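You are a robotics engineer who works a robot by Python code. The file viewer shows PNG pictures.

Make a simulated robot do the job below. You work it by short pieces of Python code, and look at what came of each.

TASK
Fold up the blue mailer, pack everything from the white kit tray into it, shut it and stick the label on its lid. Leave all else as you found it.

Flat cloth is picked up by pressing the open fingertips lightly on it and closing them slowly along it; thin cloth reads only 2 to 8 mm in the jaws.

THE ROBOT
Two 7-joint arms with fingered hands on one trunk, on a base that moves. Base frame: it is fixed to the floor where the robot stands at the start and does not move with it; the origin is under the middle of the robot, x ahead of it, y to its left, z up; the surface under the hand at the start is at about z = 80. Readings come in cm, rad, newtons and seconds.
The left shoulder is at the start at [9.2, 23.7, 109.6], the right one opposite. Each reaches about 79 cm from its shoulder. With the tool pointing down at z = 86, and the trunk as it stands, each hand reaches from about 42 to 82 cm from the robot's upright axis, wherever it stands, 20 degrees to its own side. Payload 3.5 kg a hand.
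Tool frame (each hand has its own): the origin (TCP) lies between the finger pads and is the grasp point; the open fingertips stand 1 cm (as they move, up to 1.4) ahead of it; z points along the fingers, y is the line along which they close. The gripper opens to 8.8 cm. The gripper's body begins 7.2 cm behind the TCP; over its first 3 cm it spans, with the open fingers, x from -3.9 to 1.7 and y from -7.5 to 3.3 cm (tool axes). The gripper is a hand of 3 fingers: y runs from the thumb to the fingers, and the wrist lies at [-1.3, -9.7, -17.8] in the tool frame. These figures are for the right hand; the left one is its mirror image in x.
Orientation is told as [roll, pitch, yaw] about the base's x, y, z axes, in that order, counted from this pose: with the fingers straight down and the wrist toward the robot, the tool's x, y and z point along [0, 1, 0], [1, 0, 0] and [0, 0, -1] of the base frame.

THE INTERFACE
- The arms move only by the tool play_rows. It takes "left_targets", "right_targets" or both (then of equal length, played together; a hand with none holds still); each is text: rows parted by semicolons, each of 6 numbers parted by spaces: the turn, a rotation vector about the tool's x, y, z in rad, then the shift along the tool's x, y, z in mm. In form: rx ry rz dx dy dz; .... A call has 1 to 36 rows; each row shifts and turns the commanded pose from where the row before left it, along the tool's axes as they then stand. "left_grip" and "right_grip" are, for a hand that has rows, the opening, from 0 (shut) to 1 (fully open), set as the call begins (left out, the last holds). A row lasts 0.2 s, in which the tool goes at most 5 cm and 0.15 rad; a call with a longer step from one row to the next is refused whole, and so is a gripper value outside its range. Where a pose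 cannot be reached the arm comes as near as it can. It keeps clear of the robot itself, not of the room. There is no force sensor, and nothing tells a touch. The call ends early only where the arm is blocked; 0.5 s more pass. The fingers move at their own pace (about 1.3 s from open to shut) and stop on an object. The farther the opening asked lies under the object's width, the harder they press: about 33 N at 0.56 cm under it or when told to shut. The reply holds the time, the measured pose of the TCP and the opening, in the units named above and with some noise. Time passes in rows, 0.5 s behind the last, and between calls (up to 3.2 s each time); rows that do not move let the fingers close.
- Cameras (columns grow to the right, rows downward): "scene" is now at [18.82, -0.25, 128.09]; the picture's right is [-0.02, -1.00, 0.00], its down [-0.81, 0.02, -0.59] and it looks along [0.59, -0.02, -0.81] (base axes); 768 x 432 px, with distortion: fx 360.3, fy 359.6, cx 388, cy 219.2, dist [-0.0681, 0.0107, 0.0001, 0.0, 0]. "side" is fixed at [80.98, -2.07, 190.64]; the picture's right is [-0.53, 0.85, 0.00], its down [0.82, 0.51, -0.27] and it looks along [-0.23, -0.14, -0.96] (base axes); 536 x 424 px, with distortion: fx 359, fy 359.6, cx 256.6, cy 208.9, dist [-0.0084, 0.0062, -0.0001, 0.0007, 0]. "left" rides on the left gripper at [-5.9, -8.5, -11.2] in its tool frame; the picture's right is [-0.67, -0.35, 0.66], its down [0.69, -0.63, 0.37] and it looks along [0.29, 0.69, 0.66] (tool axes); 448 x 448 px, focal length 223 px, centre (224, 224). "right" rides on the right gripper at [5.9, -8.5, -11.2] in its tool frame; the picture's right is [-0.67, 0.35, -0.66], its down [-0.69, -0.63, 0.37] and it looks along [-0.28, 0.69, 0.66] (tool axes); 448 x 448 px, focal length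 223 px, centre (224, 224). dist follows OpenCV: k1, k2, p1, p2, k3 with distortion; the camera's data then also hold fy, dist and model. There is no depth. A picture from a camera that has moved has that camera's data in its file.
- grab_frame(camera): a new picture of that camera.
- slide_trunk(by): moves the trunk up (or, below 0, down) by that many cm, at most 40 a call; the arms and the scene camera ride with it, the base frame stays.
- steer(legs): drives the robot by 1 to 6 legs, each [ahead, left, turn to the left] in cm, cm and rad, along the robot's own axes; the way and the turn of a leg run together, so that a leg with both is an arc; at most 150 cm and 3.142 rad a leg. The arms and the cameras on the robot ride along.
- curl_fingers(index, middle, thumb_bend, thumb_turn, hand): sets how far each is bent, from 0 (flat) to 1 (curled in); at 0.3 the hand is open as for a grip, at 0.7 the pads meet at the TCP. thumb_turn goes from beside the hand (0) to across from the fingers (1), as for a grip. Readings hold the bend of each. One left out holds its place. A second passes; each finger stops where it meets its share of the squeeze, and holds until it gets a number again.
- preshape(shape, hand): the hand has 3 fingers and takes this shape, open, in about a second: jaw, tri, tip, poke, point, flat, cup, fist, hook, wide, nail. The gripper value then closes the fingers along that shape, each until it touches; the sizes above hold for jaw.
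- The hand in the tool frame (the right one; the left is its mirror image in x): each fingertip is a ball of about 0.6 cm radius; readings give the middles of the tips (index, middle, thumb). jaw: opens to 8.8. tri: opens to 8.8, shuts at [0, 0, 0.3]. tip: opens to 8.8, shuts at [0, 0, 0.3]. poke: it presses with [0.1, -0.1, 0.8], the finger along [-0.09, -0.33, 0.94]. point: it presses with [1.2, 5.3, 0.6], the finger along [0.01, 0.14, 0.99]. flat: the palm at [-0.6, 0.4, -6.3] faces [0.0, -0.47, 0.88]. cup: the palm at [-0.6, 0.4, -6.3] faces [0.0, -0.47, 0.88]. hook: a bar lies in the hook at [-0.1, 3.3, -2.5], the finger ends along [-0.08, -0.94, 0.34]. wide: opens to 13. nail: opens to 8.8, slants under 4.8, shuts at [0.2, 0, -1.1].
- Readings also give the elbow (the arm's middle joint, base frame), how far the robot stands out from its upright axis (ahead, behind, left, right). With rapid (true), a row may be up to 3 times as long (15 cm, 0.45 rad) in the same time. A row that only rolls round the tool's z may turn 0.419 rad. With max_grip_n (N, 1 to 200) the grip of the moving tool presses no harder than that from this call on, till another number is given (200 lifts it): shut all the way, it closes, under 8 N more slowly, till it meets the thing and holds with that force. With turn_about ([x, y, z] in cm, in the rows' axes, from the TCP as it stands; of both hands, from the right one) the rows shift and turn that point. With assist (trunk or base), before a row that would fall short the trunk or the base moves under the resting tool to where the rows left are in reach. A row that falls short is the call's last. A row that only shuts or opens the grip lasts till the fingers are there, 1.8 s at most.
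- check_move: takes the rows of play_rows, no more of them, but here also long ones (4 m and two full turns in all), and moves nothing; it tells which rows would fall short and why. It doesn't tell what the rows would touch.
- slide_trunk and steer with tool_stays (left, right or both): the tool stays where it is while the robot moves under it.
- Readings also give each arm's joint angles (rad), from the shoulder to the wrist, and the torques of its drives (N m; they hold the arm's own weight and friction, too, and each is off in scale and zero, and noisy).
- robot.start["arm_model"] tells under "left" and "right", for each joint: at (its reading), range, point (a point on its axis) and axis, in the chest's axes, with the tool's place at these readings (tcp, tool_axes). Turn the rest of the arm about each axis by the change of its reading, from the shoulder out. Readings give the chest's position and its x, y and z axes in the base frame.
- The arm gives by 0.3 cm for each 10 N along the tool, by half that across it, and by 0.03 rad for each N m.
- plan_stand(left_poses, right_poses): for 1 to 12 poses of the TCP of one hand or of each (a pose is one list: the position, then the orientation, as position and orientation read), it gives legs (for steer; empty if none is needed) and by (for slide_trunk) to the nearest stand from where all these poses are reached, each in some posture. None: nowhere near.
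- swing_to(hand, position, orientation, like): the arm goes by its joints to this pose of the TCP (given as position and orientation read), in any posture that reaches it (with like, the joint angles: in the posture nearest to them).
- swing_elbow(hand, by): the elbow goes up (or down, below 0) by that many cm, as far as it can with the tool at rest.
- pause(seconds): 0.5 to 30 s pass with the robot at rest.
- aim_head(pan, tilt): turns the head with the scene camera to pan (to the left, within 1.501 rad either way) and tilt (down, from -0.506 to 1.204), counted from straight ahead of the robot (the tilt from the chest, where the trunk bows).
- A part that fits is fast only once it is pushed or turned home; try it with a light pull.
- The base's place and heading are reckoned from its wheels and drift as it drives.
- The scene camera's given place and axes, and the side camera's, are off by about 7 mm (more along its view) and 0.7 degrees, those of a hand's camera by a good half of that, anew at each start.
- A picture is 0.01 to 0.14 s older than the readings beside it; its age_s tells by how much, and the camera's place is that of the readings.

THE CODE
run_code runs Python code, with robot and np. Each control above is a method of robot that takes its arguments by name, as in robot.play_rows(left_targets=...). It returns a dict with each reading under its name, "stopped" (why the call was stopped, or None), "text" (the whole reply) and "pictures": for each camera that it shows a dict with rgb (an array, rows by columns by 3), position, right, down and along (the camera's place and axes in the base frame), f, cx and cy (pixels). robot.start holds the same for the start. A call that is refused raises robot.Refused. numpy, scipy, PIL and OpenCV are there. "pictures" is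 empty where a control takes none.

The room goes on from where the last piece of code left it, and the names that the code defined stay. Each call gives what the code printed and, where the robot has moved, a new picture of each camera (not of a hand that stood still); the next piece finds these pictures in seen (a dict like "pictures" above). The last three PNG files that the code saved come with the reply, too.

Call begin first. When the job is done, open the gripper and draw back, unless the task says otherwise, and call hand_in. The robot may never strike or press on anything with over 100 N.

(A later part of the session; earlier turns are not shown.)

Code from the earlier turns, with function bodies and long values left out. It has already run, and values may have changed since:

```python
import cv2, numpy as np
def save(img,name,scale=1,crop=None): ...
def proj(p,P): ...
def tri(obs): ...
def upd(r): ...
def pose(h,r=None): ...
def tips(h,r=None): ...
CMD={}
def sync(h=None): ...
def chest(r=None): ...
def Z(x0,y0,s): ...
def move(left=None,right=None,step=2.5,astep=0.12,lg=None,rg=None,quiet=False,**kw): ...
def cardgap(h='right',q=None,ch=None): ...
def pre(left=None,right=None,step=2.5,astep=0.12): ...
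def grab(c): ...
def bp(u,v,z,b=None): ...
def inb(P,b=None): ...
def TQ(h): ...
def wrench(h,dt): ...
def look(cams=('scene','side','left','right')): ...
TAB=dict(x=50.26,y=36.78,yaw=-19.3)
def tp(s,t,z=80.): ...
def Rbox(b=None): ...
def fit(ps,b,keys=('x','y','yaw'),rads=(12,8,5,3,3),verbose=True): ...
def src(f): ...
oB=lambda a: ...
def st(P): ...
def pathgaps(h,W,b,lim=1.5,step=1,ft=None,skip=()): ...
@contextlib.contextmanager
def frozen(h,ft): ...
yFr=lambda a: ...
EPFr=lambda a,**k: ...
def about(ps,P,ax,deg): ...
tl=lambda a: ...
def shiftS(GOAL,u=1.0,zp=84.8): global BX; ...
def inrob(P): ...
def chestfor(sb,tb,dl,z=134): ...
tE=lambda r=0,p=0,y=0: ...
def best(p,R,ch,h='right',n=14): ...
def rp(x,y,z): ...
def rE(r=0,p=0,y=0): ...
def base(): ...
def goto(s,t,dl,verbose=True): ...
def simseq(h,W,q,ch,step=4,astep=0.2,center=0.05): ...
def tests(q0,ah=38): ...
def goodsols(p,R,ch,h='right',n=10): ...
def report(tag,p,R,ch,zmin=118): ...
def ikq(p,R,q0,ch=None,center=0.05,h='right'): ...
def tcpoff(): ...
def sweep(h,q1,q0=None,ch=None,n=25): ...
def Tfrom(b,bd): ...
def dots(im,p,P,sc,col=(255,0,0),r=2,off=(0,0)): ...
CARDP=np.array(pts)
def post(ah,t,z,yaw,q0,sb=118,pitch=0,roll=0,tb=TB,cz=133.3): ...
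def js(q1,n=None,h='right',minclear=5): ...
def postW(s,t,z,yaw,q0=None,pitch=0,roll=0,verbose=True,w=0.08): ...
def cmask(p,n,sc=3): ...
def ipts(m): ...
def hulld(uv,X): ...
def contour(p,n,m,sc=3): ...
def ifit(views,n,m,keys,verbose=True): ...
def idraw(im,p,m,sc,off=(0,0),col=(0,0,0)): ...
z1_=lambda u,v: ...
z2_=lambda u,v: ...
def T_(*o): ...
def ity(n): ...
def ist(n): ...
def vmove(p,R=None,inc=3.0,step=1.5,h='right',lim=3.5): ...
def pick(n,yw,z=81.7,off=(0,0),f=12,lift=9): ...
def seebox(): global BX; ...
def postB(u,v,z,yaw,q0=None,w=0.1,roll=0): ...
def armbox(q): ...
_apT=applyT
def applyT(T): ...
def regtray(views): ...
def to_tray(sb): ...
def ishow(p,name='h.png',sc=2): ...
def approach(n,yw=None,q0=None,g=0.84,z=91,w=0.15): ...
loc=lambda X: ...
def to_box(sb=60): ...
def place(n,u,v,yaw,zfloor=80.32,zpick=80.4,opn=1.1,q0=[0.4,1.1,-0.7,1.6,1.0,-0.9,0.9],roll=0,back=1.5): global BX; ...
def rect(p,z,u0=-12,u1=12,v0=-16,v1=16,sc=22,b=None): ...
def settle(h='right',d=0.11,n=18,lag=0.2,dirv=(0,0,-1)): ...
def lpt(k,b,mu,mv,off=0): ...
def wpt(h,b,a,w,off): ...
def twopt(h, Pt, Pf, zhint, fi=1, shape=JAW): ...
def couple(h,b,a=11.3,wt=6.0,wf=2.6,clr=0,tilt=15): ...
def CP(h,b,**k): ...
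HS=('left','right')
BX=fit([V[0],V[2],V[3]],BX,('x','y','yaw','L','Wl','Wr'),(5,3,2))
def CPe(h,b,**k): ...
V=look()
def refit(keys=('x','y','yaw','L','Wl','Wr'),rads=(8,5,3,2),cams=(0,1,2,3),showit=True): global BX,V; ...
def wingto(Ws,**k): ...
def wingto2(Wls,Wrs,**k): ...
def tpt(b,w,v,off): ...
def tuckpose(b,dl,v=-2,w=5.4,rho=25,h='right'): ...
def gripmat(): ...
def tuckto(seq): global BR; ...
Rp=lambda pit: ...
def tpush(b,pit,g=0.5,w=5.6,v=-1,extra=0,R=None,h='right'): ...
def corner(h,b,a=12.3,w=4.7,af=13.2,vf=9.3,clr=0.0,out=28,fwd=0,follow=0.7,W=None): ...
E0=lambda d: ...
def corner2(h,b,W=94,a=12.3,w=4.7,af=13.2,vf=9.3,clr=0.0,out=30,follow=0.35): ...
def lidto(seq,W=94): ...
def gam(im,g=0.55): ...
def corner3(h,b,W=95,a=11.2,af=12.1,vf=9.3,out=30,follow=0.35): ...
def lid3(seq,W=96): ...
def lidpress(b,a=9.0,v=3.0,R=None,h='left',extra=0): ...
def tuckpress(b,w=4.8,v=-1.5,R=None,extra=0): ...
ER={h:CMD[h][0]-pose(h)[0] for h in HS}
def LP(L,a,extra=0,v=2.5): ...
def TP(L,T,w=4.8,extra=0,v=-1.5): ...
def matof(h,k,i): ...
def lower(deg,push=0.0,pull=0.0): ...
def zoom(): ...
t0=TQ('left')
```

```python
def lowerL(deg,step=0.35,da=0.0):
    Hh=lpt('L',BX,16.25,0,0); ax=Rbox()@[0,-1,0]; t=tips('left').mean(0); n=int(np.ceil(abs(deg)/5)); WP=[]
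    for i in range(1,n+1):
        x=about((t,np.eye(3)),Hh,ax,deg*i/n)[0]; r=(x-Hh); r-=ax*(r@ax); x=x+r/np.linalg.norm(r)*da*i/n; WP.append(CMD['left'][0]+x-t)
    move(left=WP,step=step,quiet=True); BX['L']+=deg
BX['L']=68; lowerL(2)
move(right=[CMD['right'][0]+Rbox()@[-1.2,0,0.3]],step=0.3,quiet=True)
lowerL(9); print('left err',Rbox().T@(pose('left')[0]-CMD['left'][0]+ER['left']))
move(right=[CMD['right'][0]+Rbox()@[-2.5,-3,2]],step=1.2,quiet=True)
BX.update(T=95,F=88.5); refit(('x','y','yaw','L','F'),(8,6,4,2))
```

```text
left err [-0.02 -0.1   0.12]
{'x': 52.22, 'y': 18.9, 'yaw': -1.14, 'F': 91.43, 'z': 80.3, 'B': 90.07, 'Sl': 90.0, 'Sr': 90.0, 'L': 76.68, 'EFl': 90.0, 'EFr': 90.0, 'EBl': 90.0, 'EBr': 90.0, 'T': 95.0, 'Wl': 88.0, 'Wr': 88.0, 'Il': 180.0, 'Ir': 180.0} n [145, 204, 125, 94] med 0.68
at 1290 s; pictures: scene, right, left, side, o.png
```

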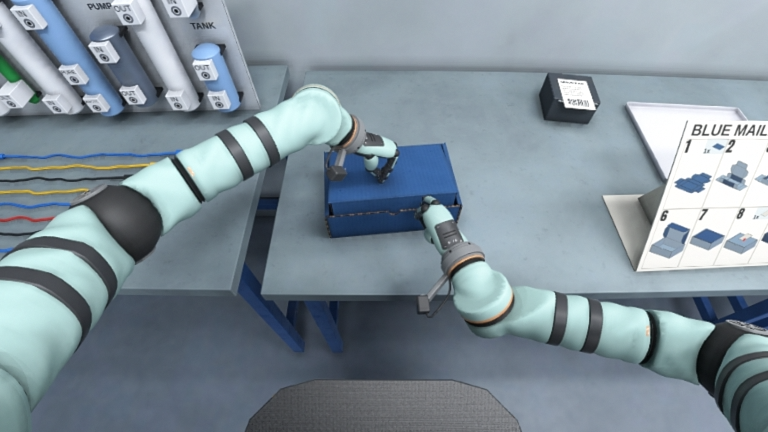

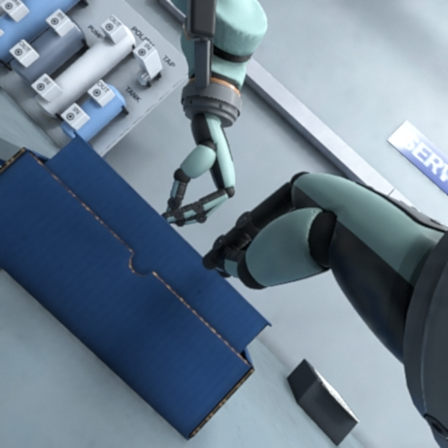

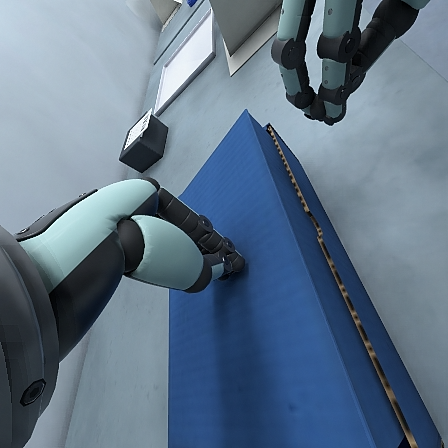

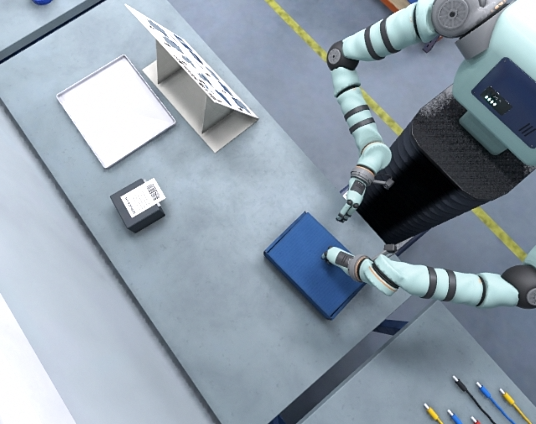

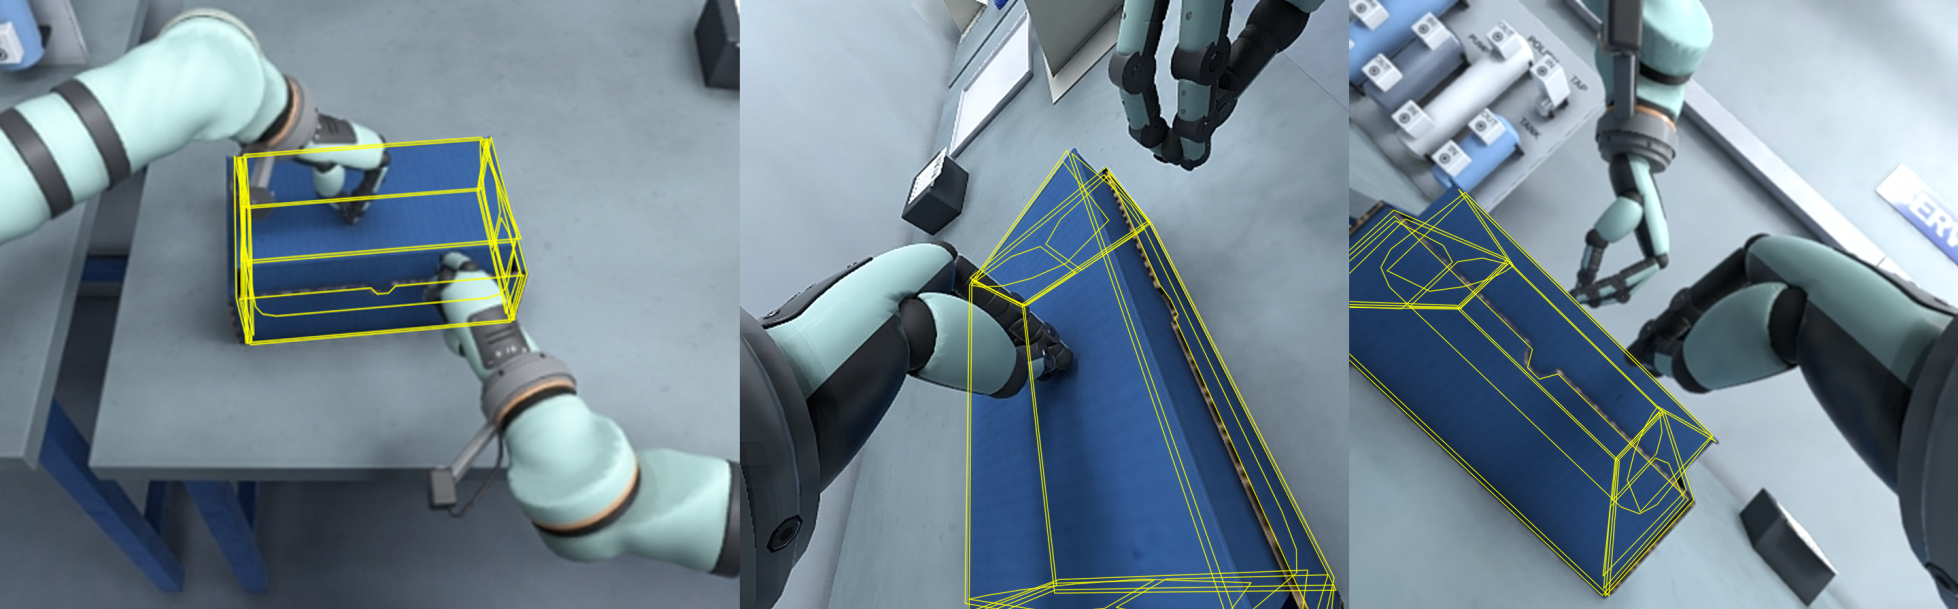

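```python
t0=TQ('left')
for d in (4,3,2,1.5,1.2,1,1,1):
    lowerL(d,step=0.25); e=Rbox().T@(pose('left')[0]-CMD['left'][0]+ER['left']); print('L cmd %.1f'%BX['L'],'err',e,'tipz',tips('left')[:,2],'F',(Rbox().T@wrench('left',TQ('left')-t0)).round(1))
    if e[2]>0.45: break
BX.update(T=91); refit(('x','y','yaw','L','F'),(8,6,4,2))
```

```text
L cmd 80.7 err [-0.1   0.02  0.18] tipz [90.73 90.61 90.95] F [ 2.5 -2.9 -0.6]
L cmd 83.7 err [ 0.07 -0.09  0.09] tipz [90.03 89.91 90.25] F [ 1.  -1.1  0.9]
L cmd 85.7 err [ 0.01 -0.14  0.08] tipz [89.62 89.5  89.84] F [0.5 0.2 1.9]
L cmd 87.2 err [-0.11  0.01  0.12] tipz [89.35 89.23 89.57] F [ 3.3 -2.7 -0.5]
L cmd 88.4 err [-0.06 -0.06  0.13] tipz [89.11 89.06 89.33] F [0.3 0.2 1.6]
L cmd 89.4 err [-0.07 -0.13  0.09] tipz [88.87 88.82 89.09] F [ 2.1 -1.1  0.2]
L cmd 90.4 err [-0.06 -0.06  0.13] tipz [88.7  88.65 88.92] F [ 4.1 -2.7 -1.2]
L cmd 91.4 err [-0.11 -0.01  0.12] tipz [88.48 88.43 88.7 ] F [ 1.6 -0.5  0.6]
{'x': 52.3, 'y': 19.22, 'yaw': -1.52, 'F': 89.92, 'z': 80.3, 'B': 90.07, 'Sl': 90.0, 'Sr': 90.0, 'L': 63.25, 'EFl': 90.0, 'EFr': 90.0, 'EBl': 90.0, 'EBr': 90.0, 'T': 91.0, 'Wl': 88.0, 'Wr': 88.0, 'Il': 180.0, 'Ir': 180.0} n [173, 218, 66, 34] med 0.54
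at 1295 s; pictures: scene, left, side, o.png
```

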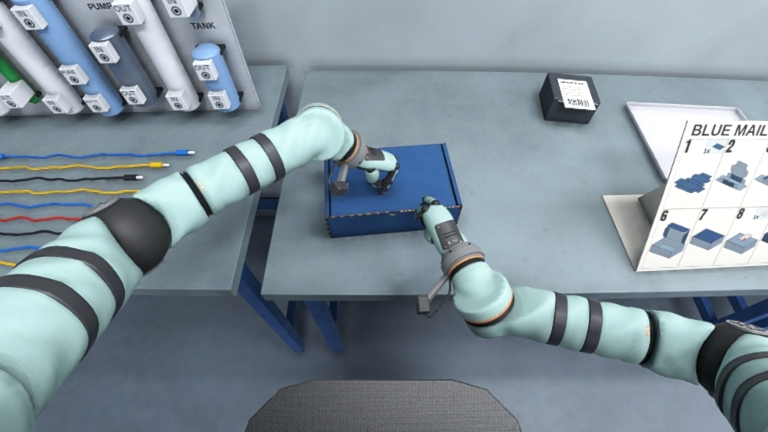

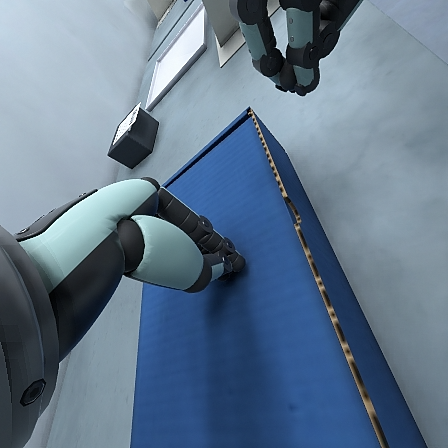

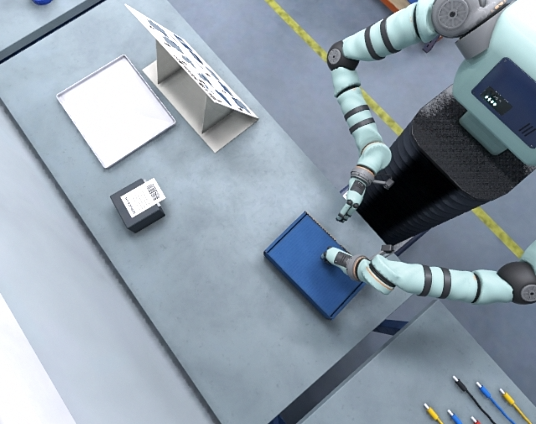

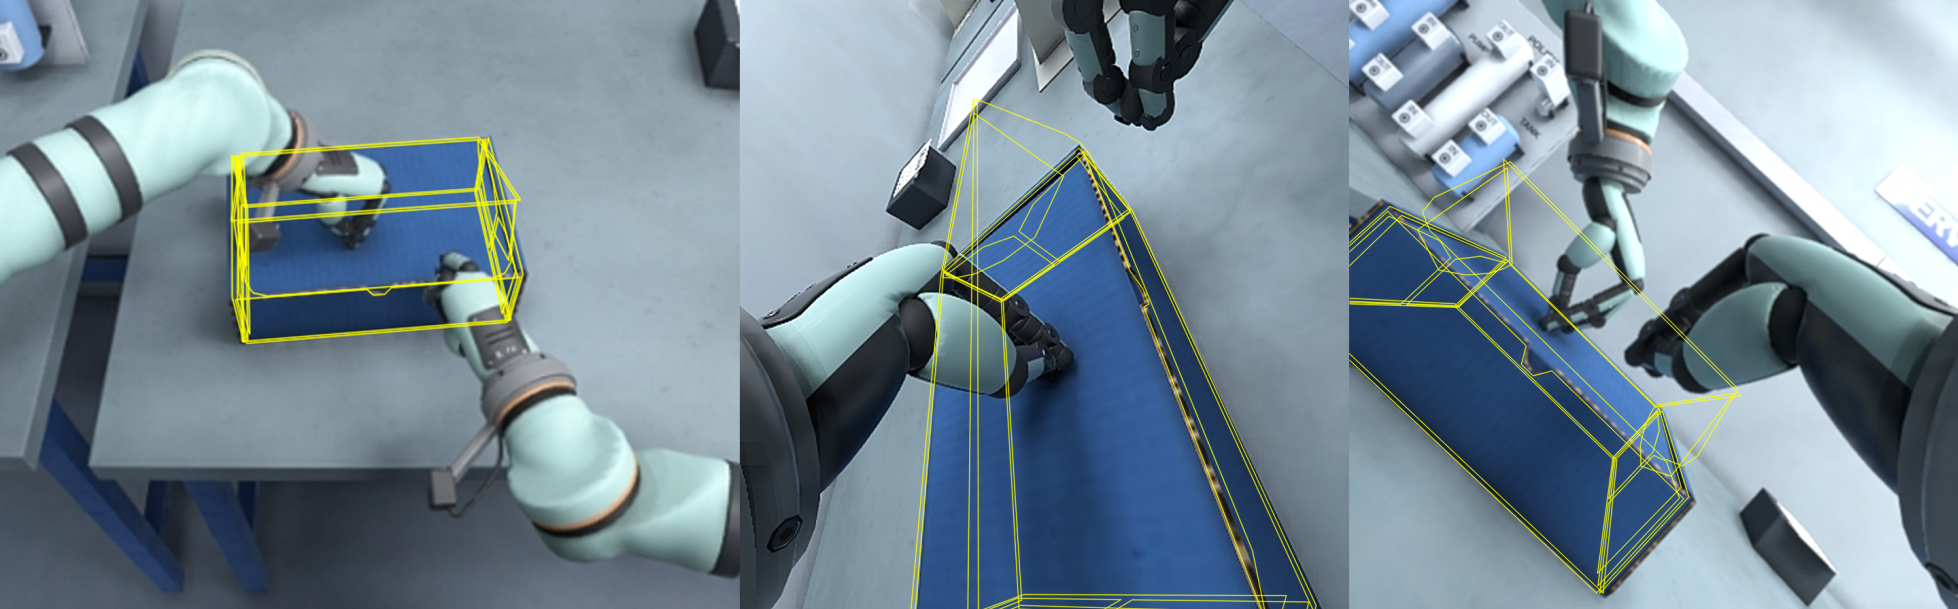

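```python
BX.update(L=90,T=90)
move(left=[CMD['left'][0]+[0,0,1.0]],step=0.25,quiet=True); move(left=[CMD['left'][0]+Rbox()@[-1,5,5]],step=1.5,quiet=True); upd(robot.pause(seconds=3))
refit(('x','y','yaw'),(5,3,2),showit=False)
save(np.hstack([cv2.resize(gam(V[2]['rgb']),None,fx=2,fy=2,interpolation=cv2.INTER_CUBIC),cv2.resize(gam(V[3]['rgb']),None,fx=2,fy=2,interpolation=cv2.INTER_CUBIC)]),'z.png')
```

```text
{'x': 52.25, 'y': 19.39, 'yaw': -1.23, 'F': 89.92, 'z': 80.3, 'B': 90.07, 'Sl': 90.0, 'Sr': 90.0, 'L': 90.0, 'EFl': 90.0, 'EFr': 90.0, 'EBl': 90.0, 'EBr': 90.0, 'T': 90.0, 'Wl': 88.0, 'Wr': 88.0, 'Il': 180.0, 'Ir': 180.0} n [148, 234, 164, 113] med 0.73
at 1301 s; pictures: scene, left, side, z.png
```

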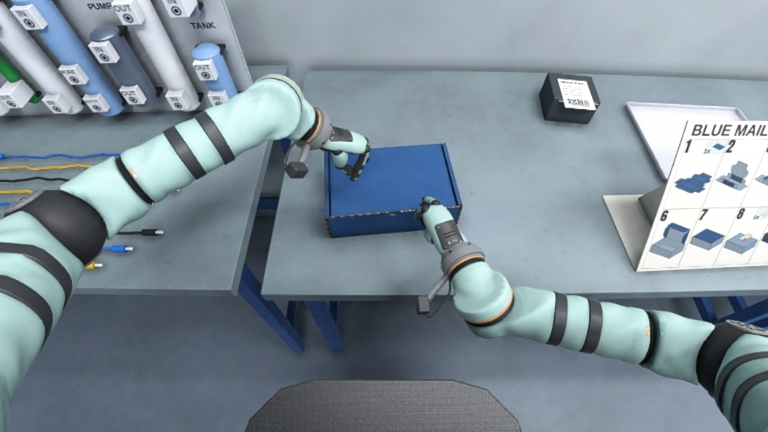

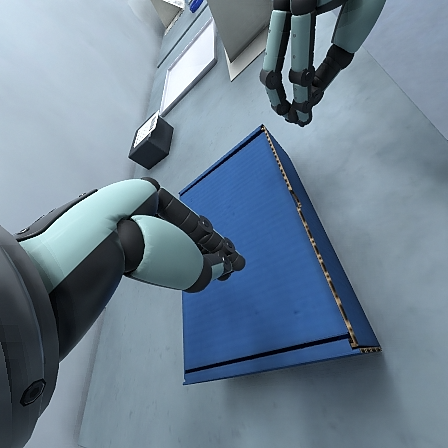

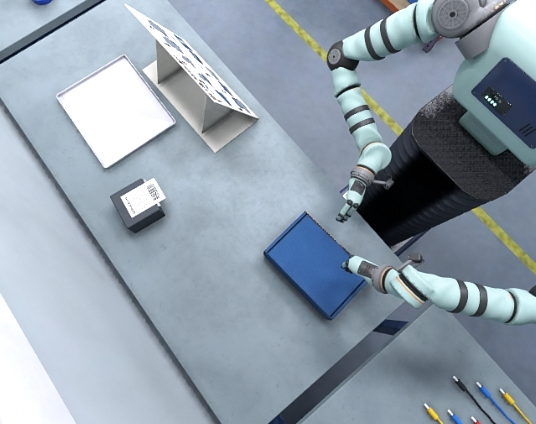

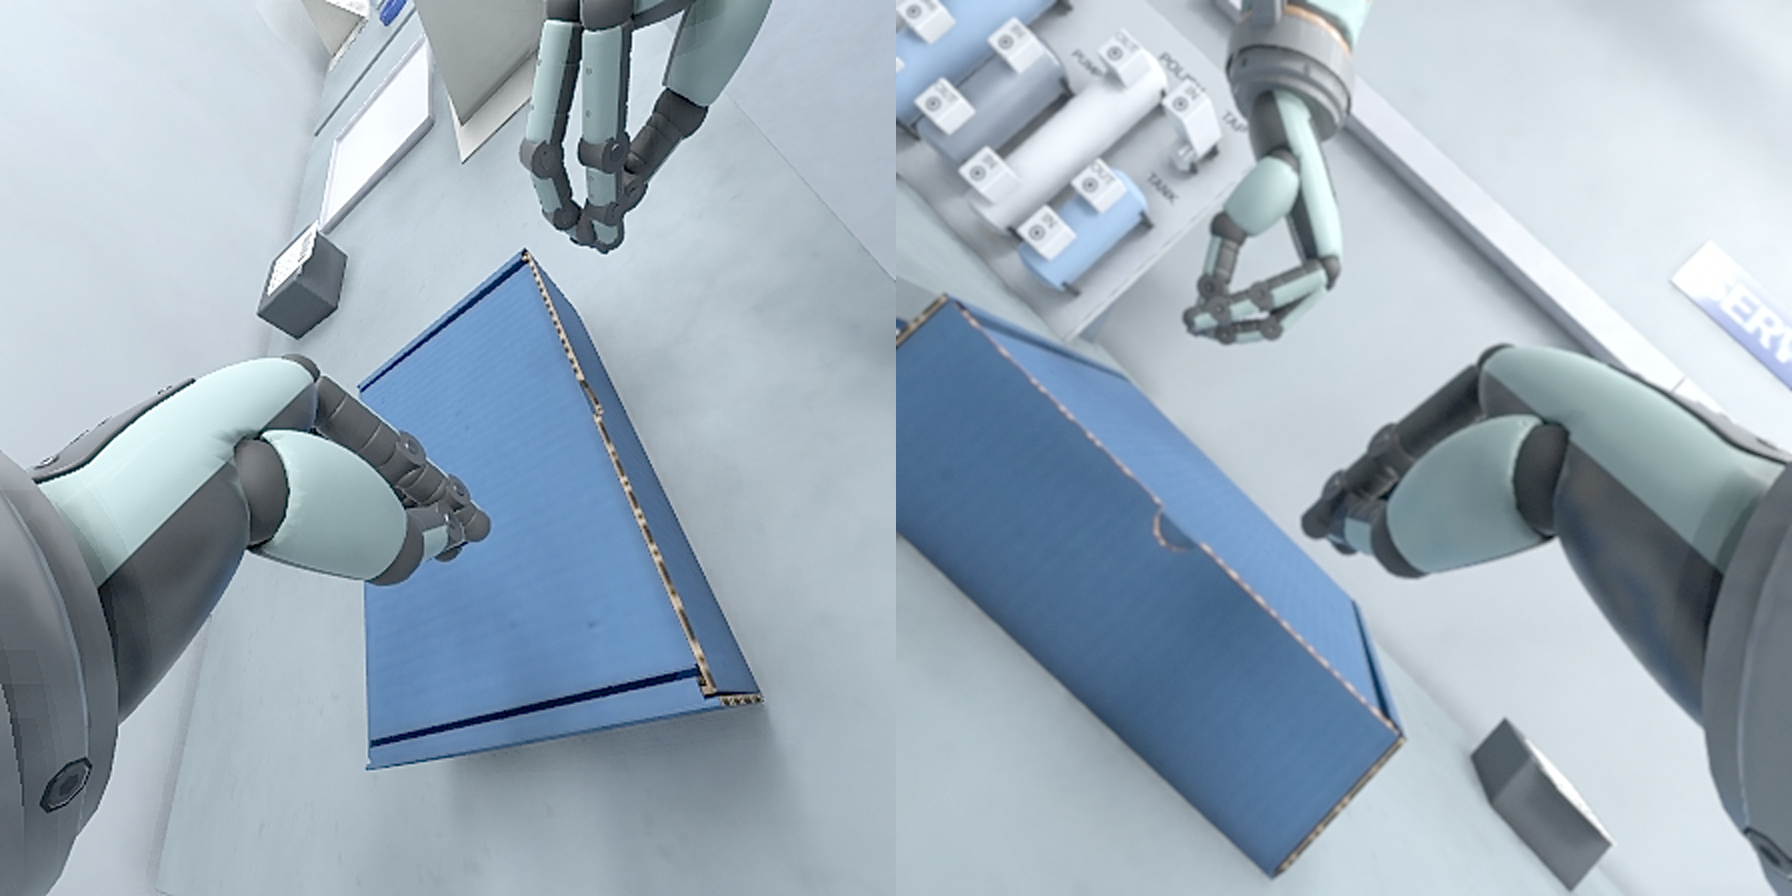

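```python
BOXV=list(V)
move(left=[CMD['left'][0]+Rbox()@[-6,6,8]],right=[CMD['right'][0]+Rbox()@[0,-8,12]],quiet=True)
upd(robot.slide_trunk(by=6)); sync()
qP=np.array([0.84,1.33,-0.87,2.05,1.9,-1.25,0.16])
js(qP,h='left',minclear=3); js(qP,minclear=3); print(pose('left')[0],pose('right')[0],chest()[0],base())
print(st(bp(0,0,80)),BX['yaw']-TAB['yaw'])
```

```text
sweep s,t,z [-12.  -7. 108.] [ 16.  12. 134.] card 58.6 box 19.8
at [-0.8  3.6] 108.98 q [ 0.85  1.34 -0.89  2.06  1.89 -1.22  0.15] card 32.6
sweep s,t,z [ 35. -13. 105.] [ 59.  11. 134.] card 26.5 box 17.8
at [47.3  4.4] 108.91 q [ 0.83  1.33 -0.86  2.05  1.89 -1.25  0.16] card 26.4
[ 38.3   46.09 109.08] [ 32.46  -1.59 108.91] [ -6.37  27.39 131.71] [ 24.03 -35.7    0.93]
[23.8 21.2] 6.578656105757551
at 1310 s; pictures: scene, right, left, side
```

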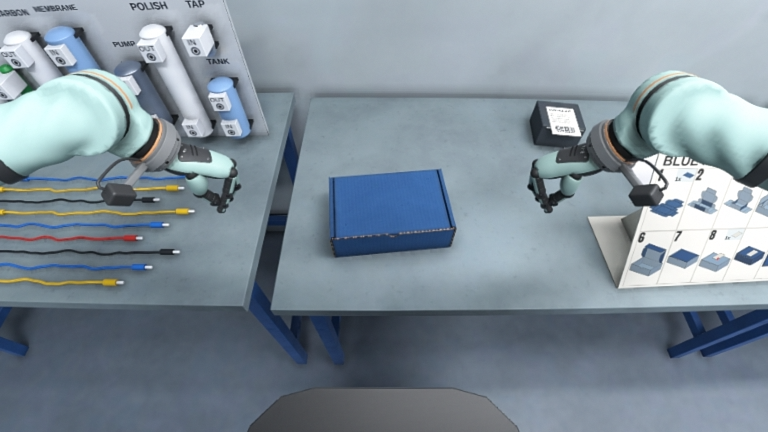

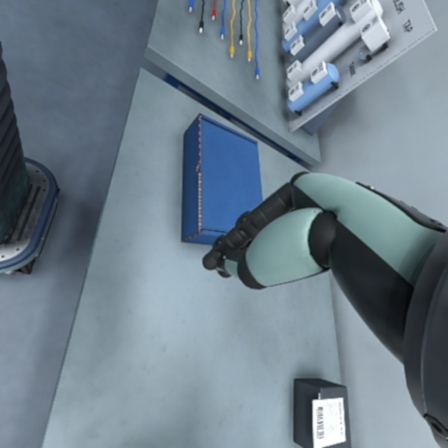

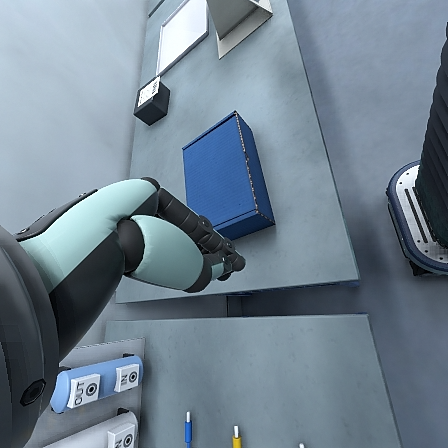

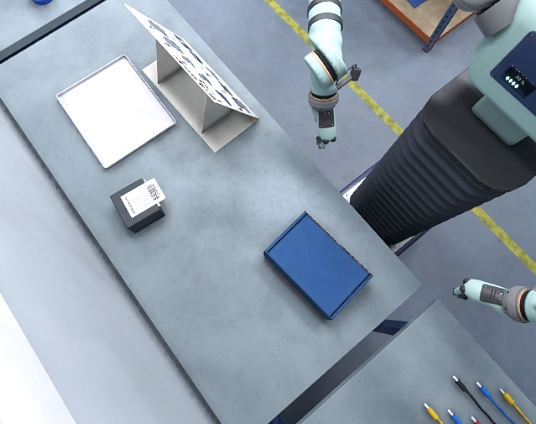

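```python
move(left=[CMD['left'][0]+[0,0,5]],right=[CMD['right'][0]+[0,0,5]],quiet=True)
goto(86,-36,0); upd(robot.aim_head(pan=0.0,tilt=0.85))
V=look(); im=V[0]['rgb'].copy()
for x in proj(V[0],CARDP): cv2.circle(im,(int(x[0]),int(x[1])),1,(255,0,0),-1)
save(cv2.resize(im,None,fx=2,fy=2,interpolation=cv2.INTER_CUBIC),'o.png')
S_=np.array([np.r_[st(p),p[2]] for p in CARDP]); print(S_.min(0),S_.max(0),len(S_))
```

```text
base [ 88.3  -36.05   0.36]
[72.8  3.8 80.3] [116.1  22.8 106.5] 536
at 1317 s; pictures: scene, right, left, side, o.png
```

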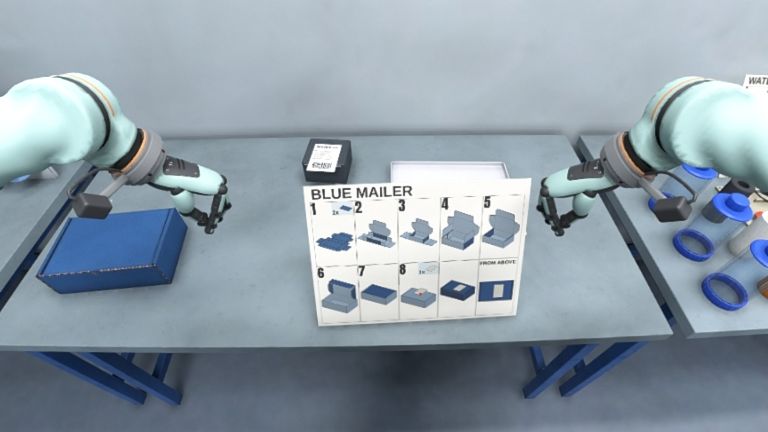

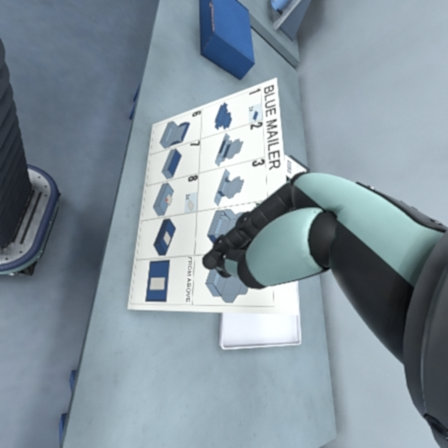

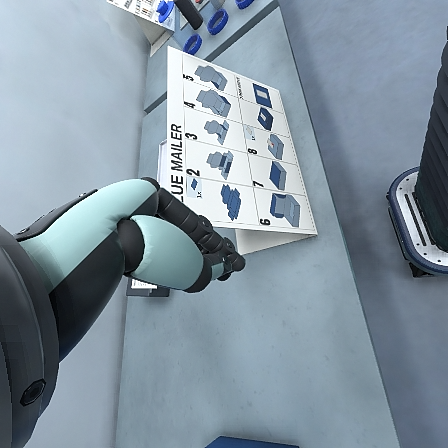

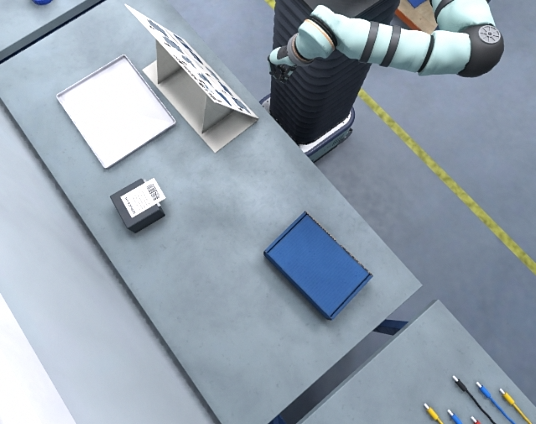

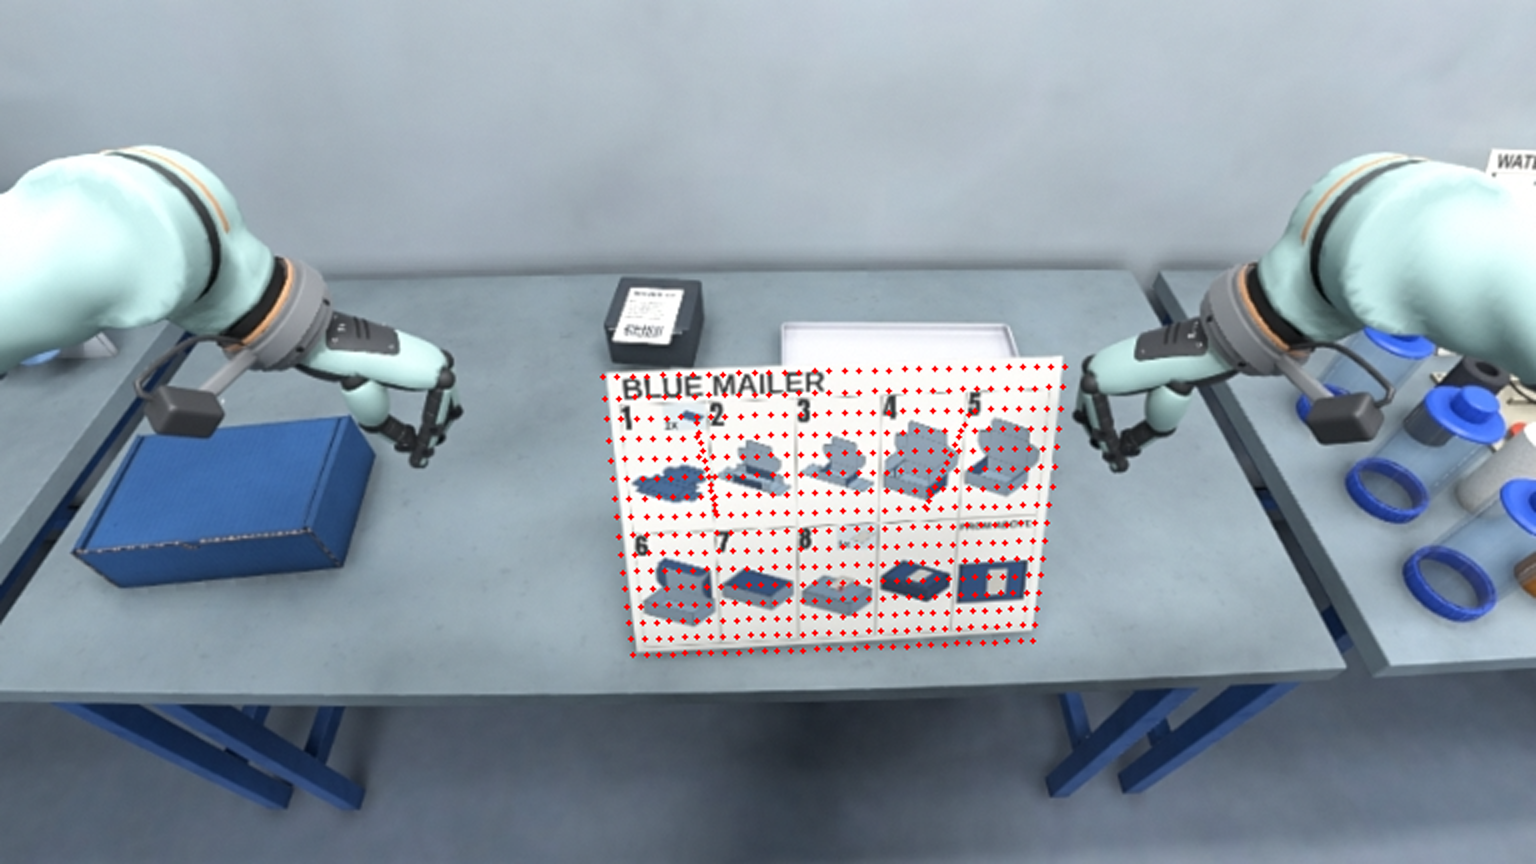

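```python
WP=[(tp(112,1,100),tE(0,-5,50)),(tp(112.5,2.5,92),tE(0,-8,35))]; pre(right=WP)
move(right=WP); p=grab('right')
def cardpts(p,px): # card plane from CARDP
    F_=CARDP[:480]; c=F_.mean(0); n=np.linalg.svd(F_-c)[2][-1]; return c,n
c,n=cardpts(p,None); n=n*np.sign(n[2]); ex=np.cross([0,0,1],n); ex/=np.linalg.norm(ex); ey=np.cross(n,ex)
F_=CARDP[:480]; print(((F_-c)@n).std(),((F_-c)@ex).min(),((F_-c)@ex).max(),((F_-c)@ey).min(),((F_-c)@ey).max())
sc=50; U,W_=np.meshgrid(np.arange(-6,23,1/sc),np.arange(1,-16,-1/sc)); X=proj(p,(c+U[...,None]*ex+W_[...,None]*ey).reshape(-1,3)).reshape(U.shape+(2,)).astype(np.float32)
CARDIM=cv2.remap(p['rgb'],X[...,0],X[...,1],cv2.INTER_CUBIC); save(CARDIM,'card.png')
```

```text
pre right maxerr 0.00 min margin 0.36 card 8.2 qend [ 0.17  1.09 -0.71  1.98  0.87 -0.66  0.45]
right at [ 21.66 -66.19  91.98] err [-0.04 -0.25 -0.02] rot err [ 0.1 -0.2  0.2] w 0.01 elb [-12.27, -86.96, 116.88] mg 0.53
7.940296024995109e-15 -19.967168733683778 19.96716873368367 -15.080785315576307 15.080785315575959
at 1320 s; pictures: scene, right, side, card.png
```

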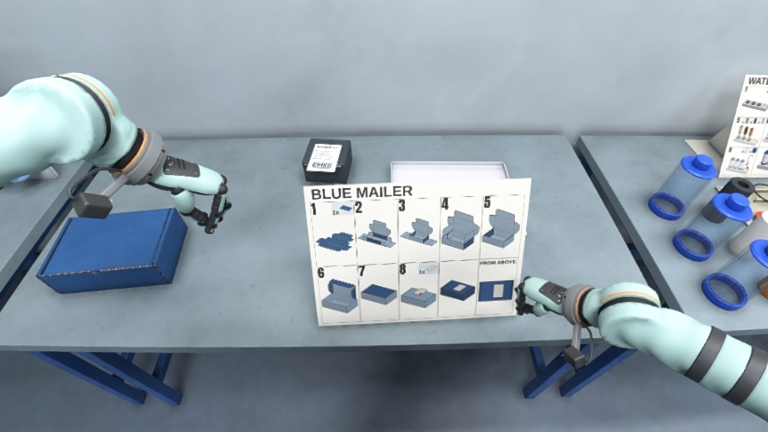

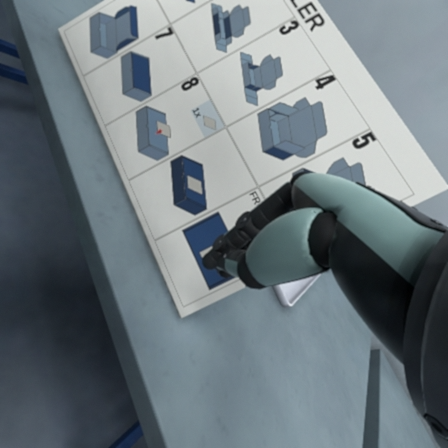

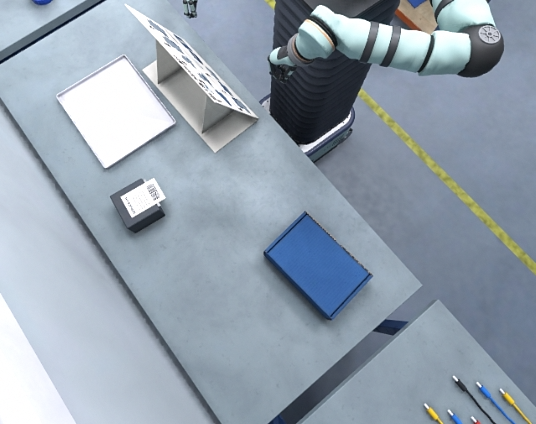

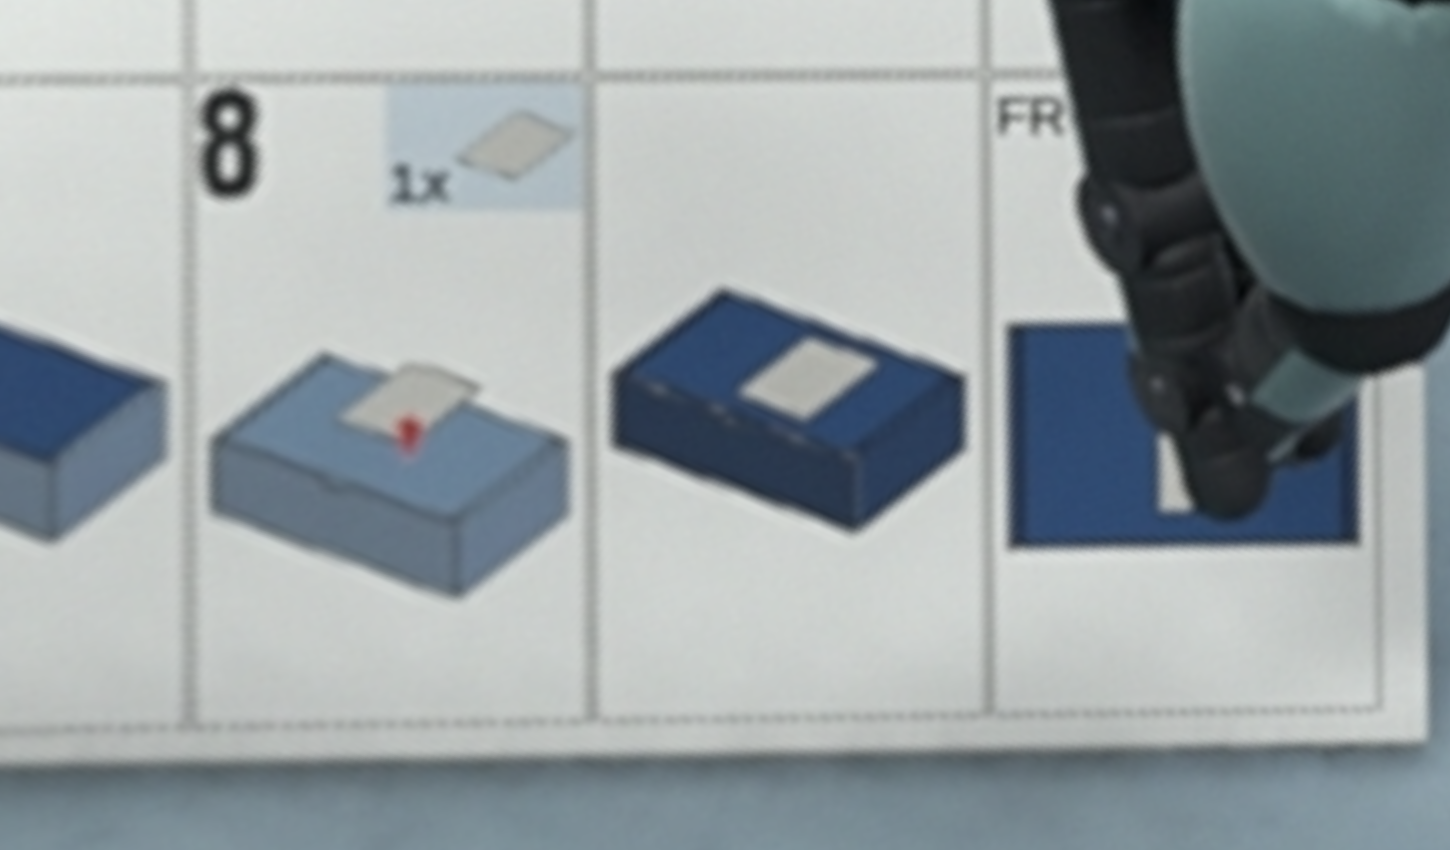

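```python
move(right=[(tp(116,3,93.5),tE(0,-10,28))]); p=grab('right')
X=proj(p,(c+U[...,None]*ex+W_[...,None]*ey).reshape(-1,3)).reshape(U.shape+(2,)).astype(np.float32)
CARDIM=cv2.remap(p['rgb'],X[...,0],X[...,1],cv2.INTER_CUBIC); save(CARDIM,'card.png')
```

```text
right at [ 21.78 -69.61  93.42] err [ 0.06 -0.14 -0.08] rot err [ 0.2 -0.1  0.2] w 0.01 elb [-14.44, -87.21, 117.65] mg 0.51
at 1321 s; pictures: scene, right, side, card.png
```

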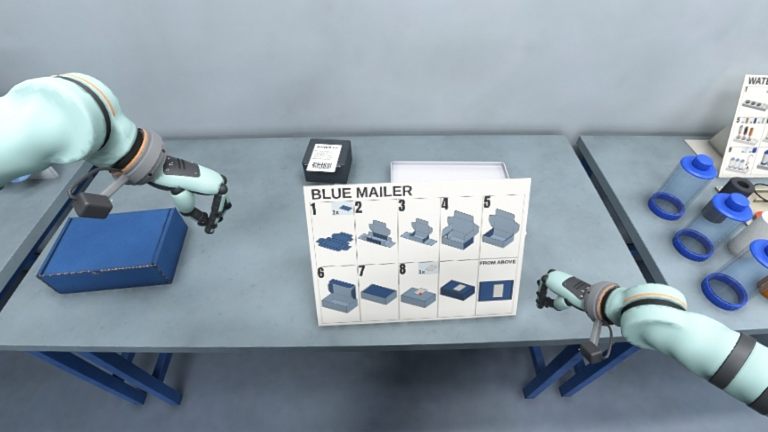

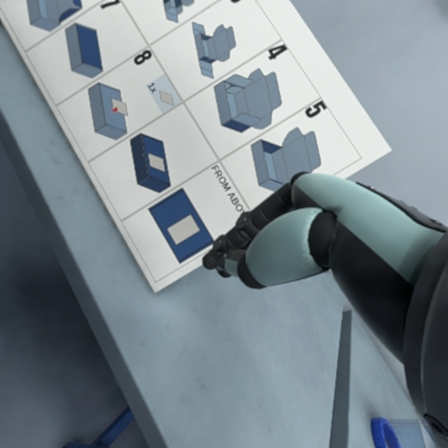

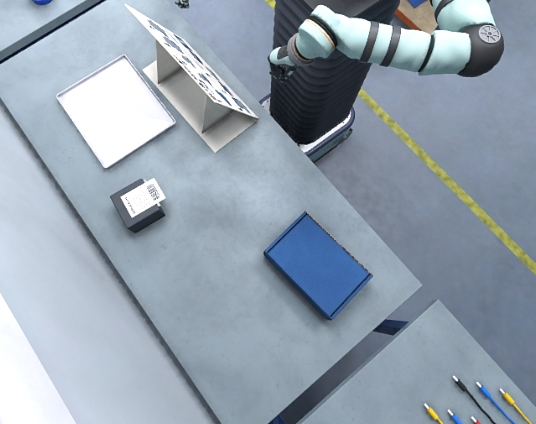

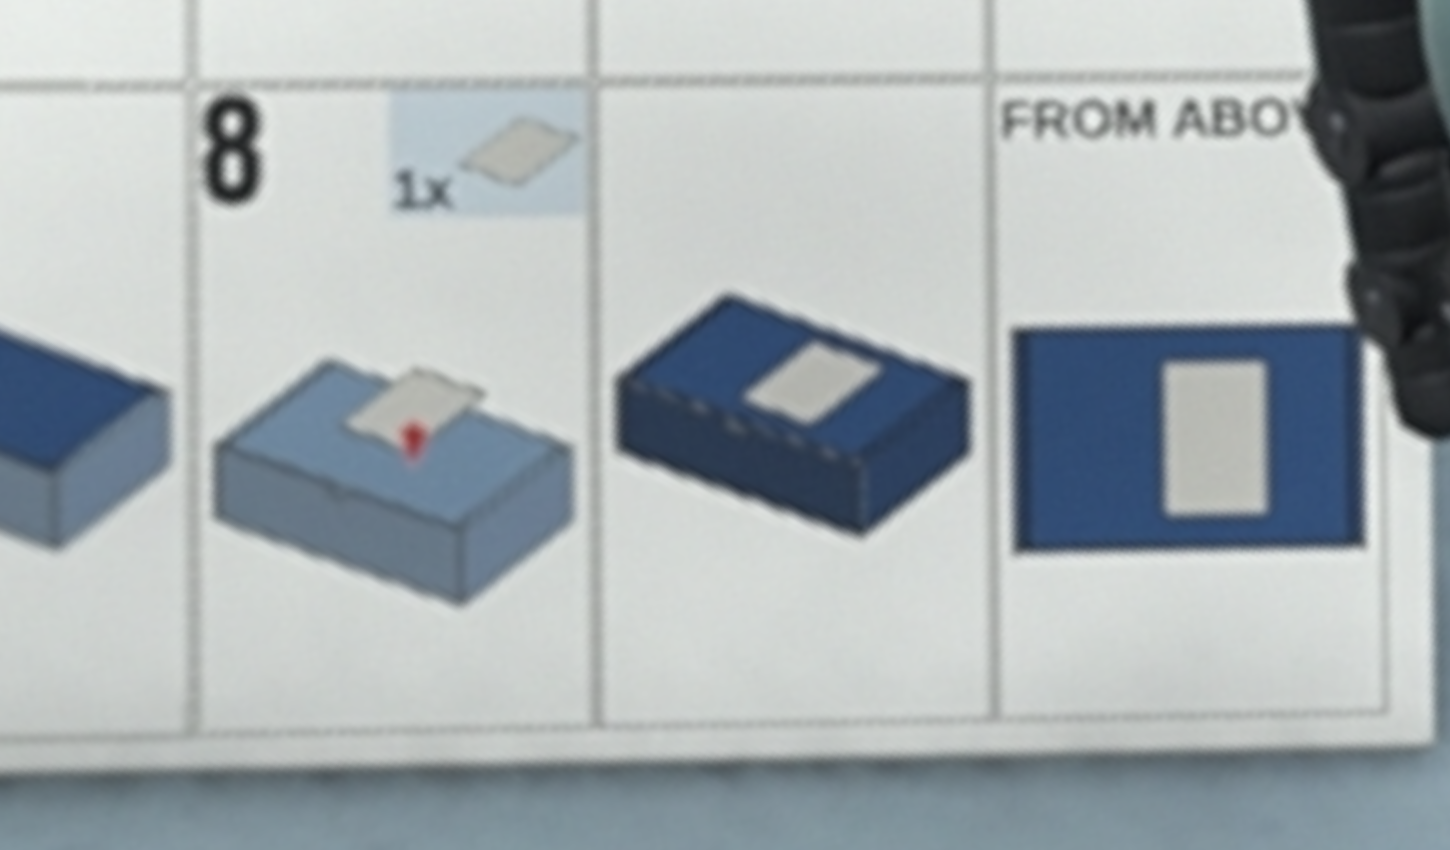

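```python
WP=[(tp(116,-2,100),tE(0,-5,45)),(rp(24,-40,104),rE(0,0,50))]; pre(right=WP); move(right=WP)
goto(62,-36,0); goto(62,-26,0); upd(robot.aim_head(pan=-0.15,tilt=0.8))
V=look(); print(cardgap('right'),cardgap('left'))
bx=fit([V[0]],BX,('x','y','yaw'),(12,8,5,3)); bd=fit([V[1]],BX,('x','y','yaw'),(8,5,3))
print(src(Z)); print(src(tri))
```

```text
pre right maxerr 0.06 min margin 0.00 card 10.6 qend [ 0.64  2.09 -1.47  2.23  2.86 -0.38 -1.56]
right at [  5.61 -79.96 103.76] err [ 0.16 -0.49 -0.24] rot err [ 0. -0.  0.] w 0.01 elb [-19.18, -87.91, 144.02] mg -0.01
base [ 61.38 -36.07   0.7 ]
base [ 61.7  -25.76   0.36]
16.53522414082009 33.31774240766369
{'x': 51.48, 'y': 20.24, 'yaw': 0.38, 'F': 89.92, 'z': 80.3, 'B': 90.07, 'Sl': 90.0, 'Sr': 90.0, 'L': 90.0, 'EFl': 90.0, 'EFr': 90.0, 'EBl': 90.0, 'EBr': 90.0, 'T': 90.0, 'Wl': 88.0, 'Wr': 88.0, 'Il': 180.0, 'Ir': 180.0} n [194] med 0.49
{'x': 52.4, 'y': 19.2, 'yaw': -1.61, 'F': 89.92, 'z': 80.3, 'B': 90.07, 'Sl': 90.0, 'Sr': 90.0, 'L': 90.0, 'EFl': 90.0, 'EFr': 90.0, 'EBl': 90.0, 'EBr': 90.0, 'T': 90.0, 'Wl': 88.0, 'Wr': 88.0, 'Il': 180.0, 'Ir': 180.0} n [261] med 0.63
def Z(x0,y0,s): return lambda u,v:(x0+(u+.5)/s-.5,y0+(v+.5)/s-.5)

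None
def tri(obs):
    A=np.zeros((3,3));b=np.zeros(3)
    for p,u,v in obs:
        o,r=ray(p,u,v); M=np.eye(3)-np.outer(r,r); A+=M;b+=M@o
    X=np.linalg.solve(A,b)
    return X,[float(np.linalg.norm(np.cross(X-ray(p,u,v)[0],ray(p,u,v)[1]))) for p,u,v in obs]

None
at 1328 s; pictures: scene, right, left, side
```

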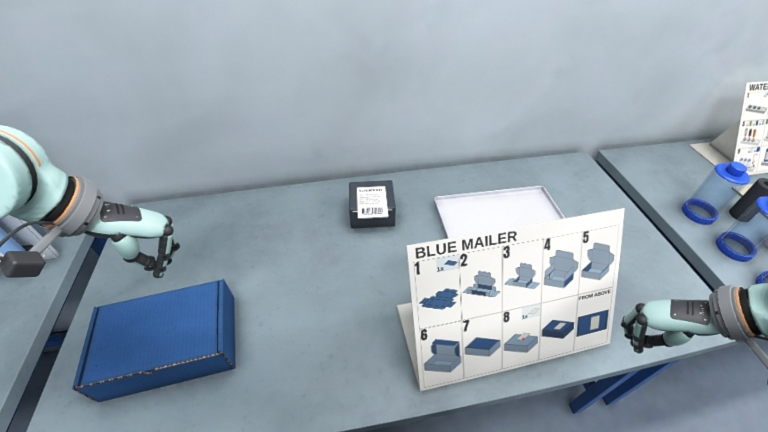

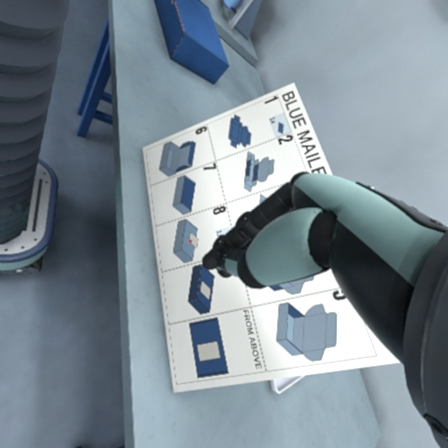

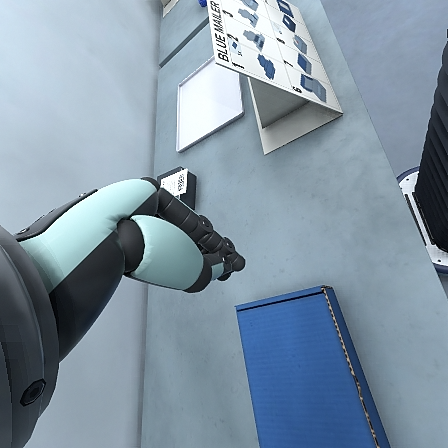

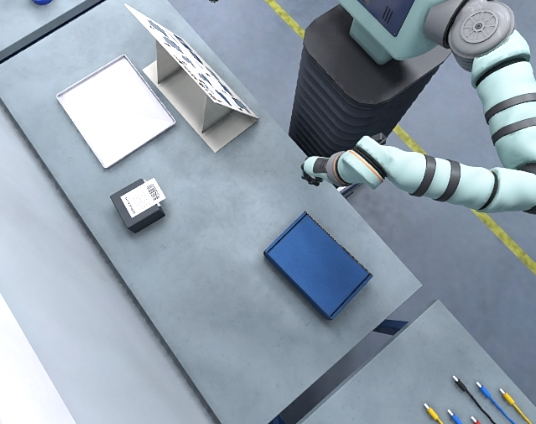

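```python
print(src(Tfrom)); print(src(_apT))
BX=dict(bd); applyT(Tfrom(bx,bd)); print(base(),BX['x'],BX['y'],BX['yaw'],TAB['yaw'])
V=look()
save(np.hstack([cv2.resize(V[0]['rgb'][170:240,340:410],None,fx=12,fy=12,interpolation=cv2.INTER_CUBIC),cv2.resize(V[1]['rgb'][168:238,103:173],None,fx=12,fy=12,interpolation=cv2.INTER_CUBIC)]),'z.png')
```

```text
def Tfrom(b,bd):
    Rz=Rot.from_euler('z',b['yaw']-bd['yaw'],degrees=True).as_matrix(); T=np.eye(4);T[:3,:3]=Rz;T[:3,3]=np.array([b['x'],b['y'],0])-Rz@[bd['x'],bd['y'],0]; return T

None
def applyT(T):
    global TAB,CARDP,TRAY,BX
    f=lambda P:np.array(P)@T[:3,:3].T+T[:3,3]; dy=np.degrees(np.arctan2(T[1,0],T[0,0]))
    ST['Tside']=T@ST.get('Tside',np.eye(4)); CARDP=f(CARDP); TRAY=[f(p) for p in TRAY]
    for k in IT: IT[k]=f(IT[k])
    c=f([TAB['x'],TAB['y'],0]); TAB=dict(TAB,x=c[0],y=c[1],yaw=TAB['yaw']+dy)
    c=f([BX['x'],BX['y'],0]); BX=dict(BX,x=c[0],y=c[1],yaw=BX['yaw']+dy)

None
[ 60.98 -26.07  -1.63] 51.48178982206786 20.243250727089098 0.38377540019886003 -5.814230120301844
at 1328 s; pictures: z.png
```

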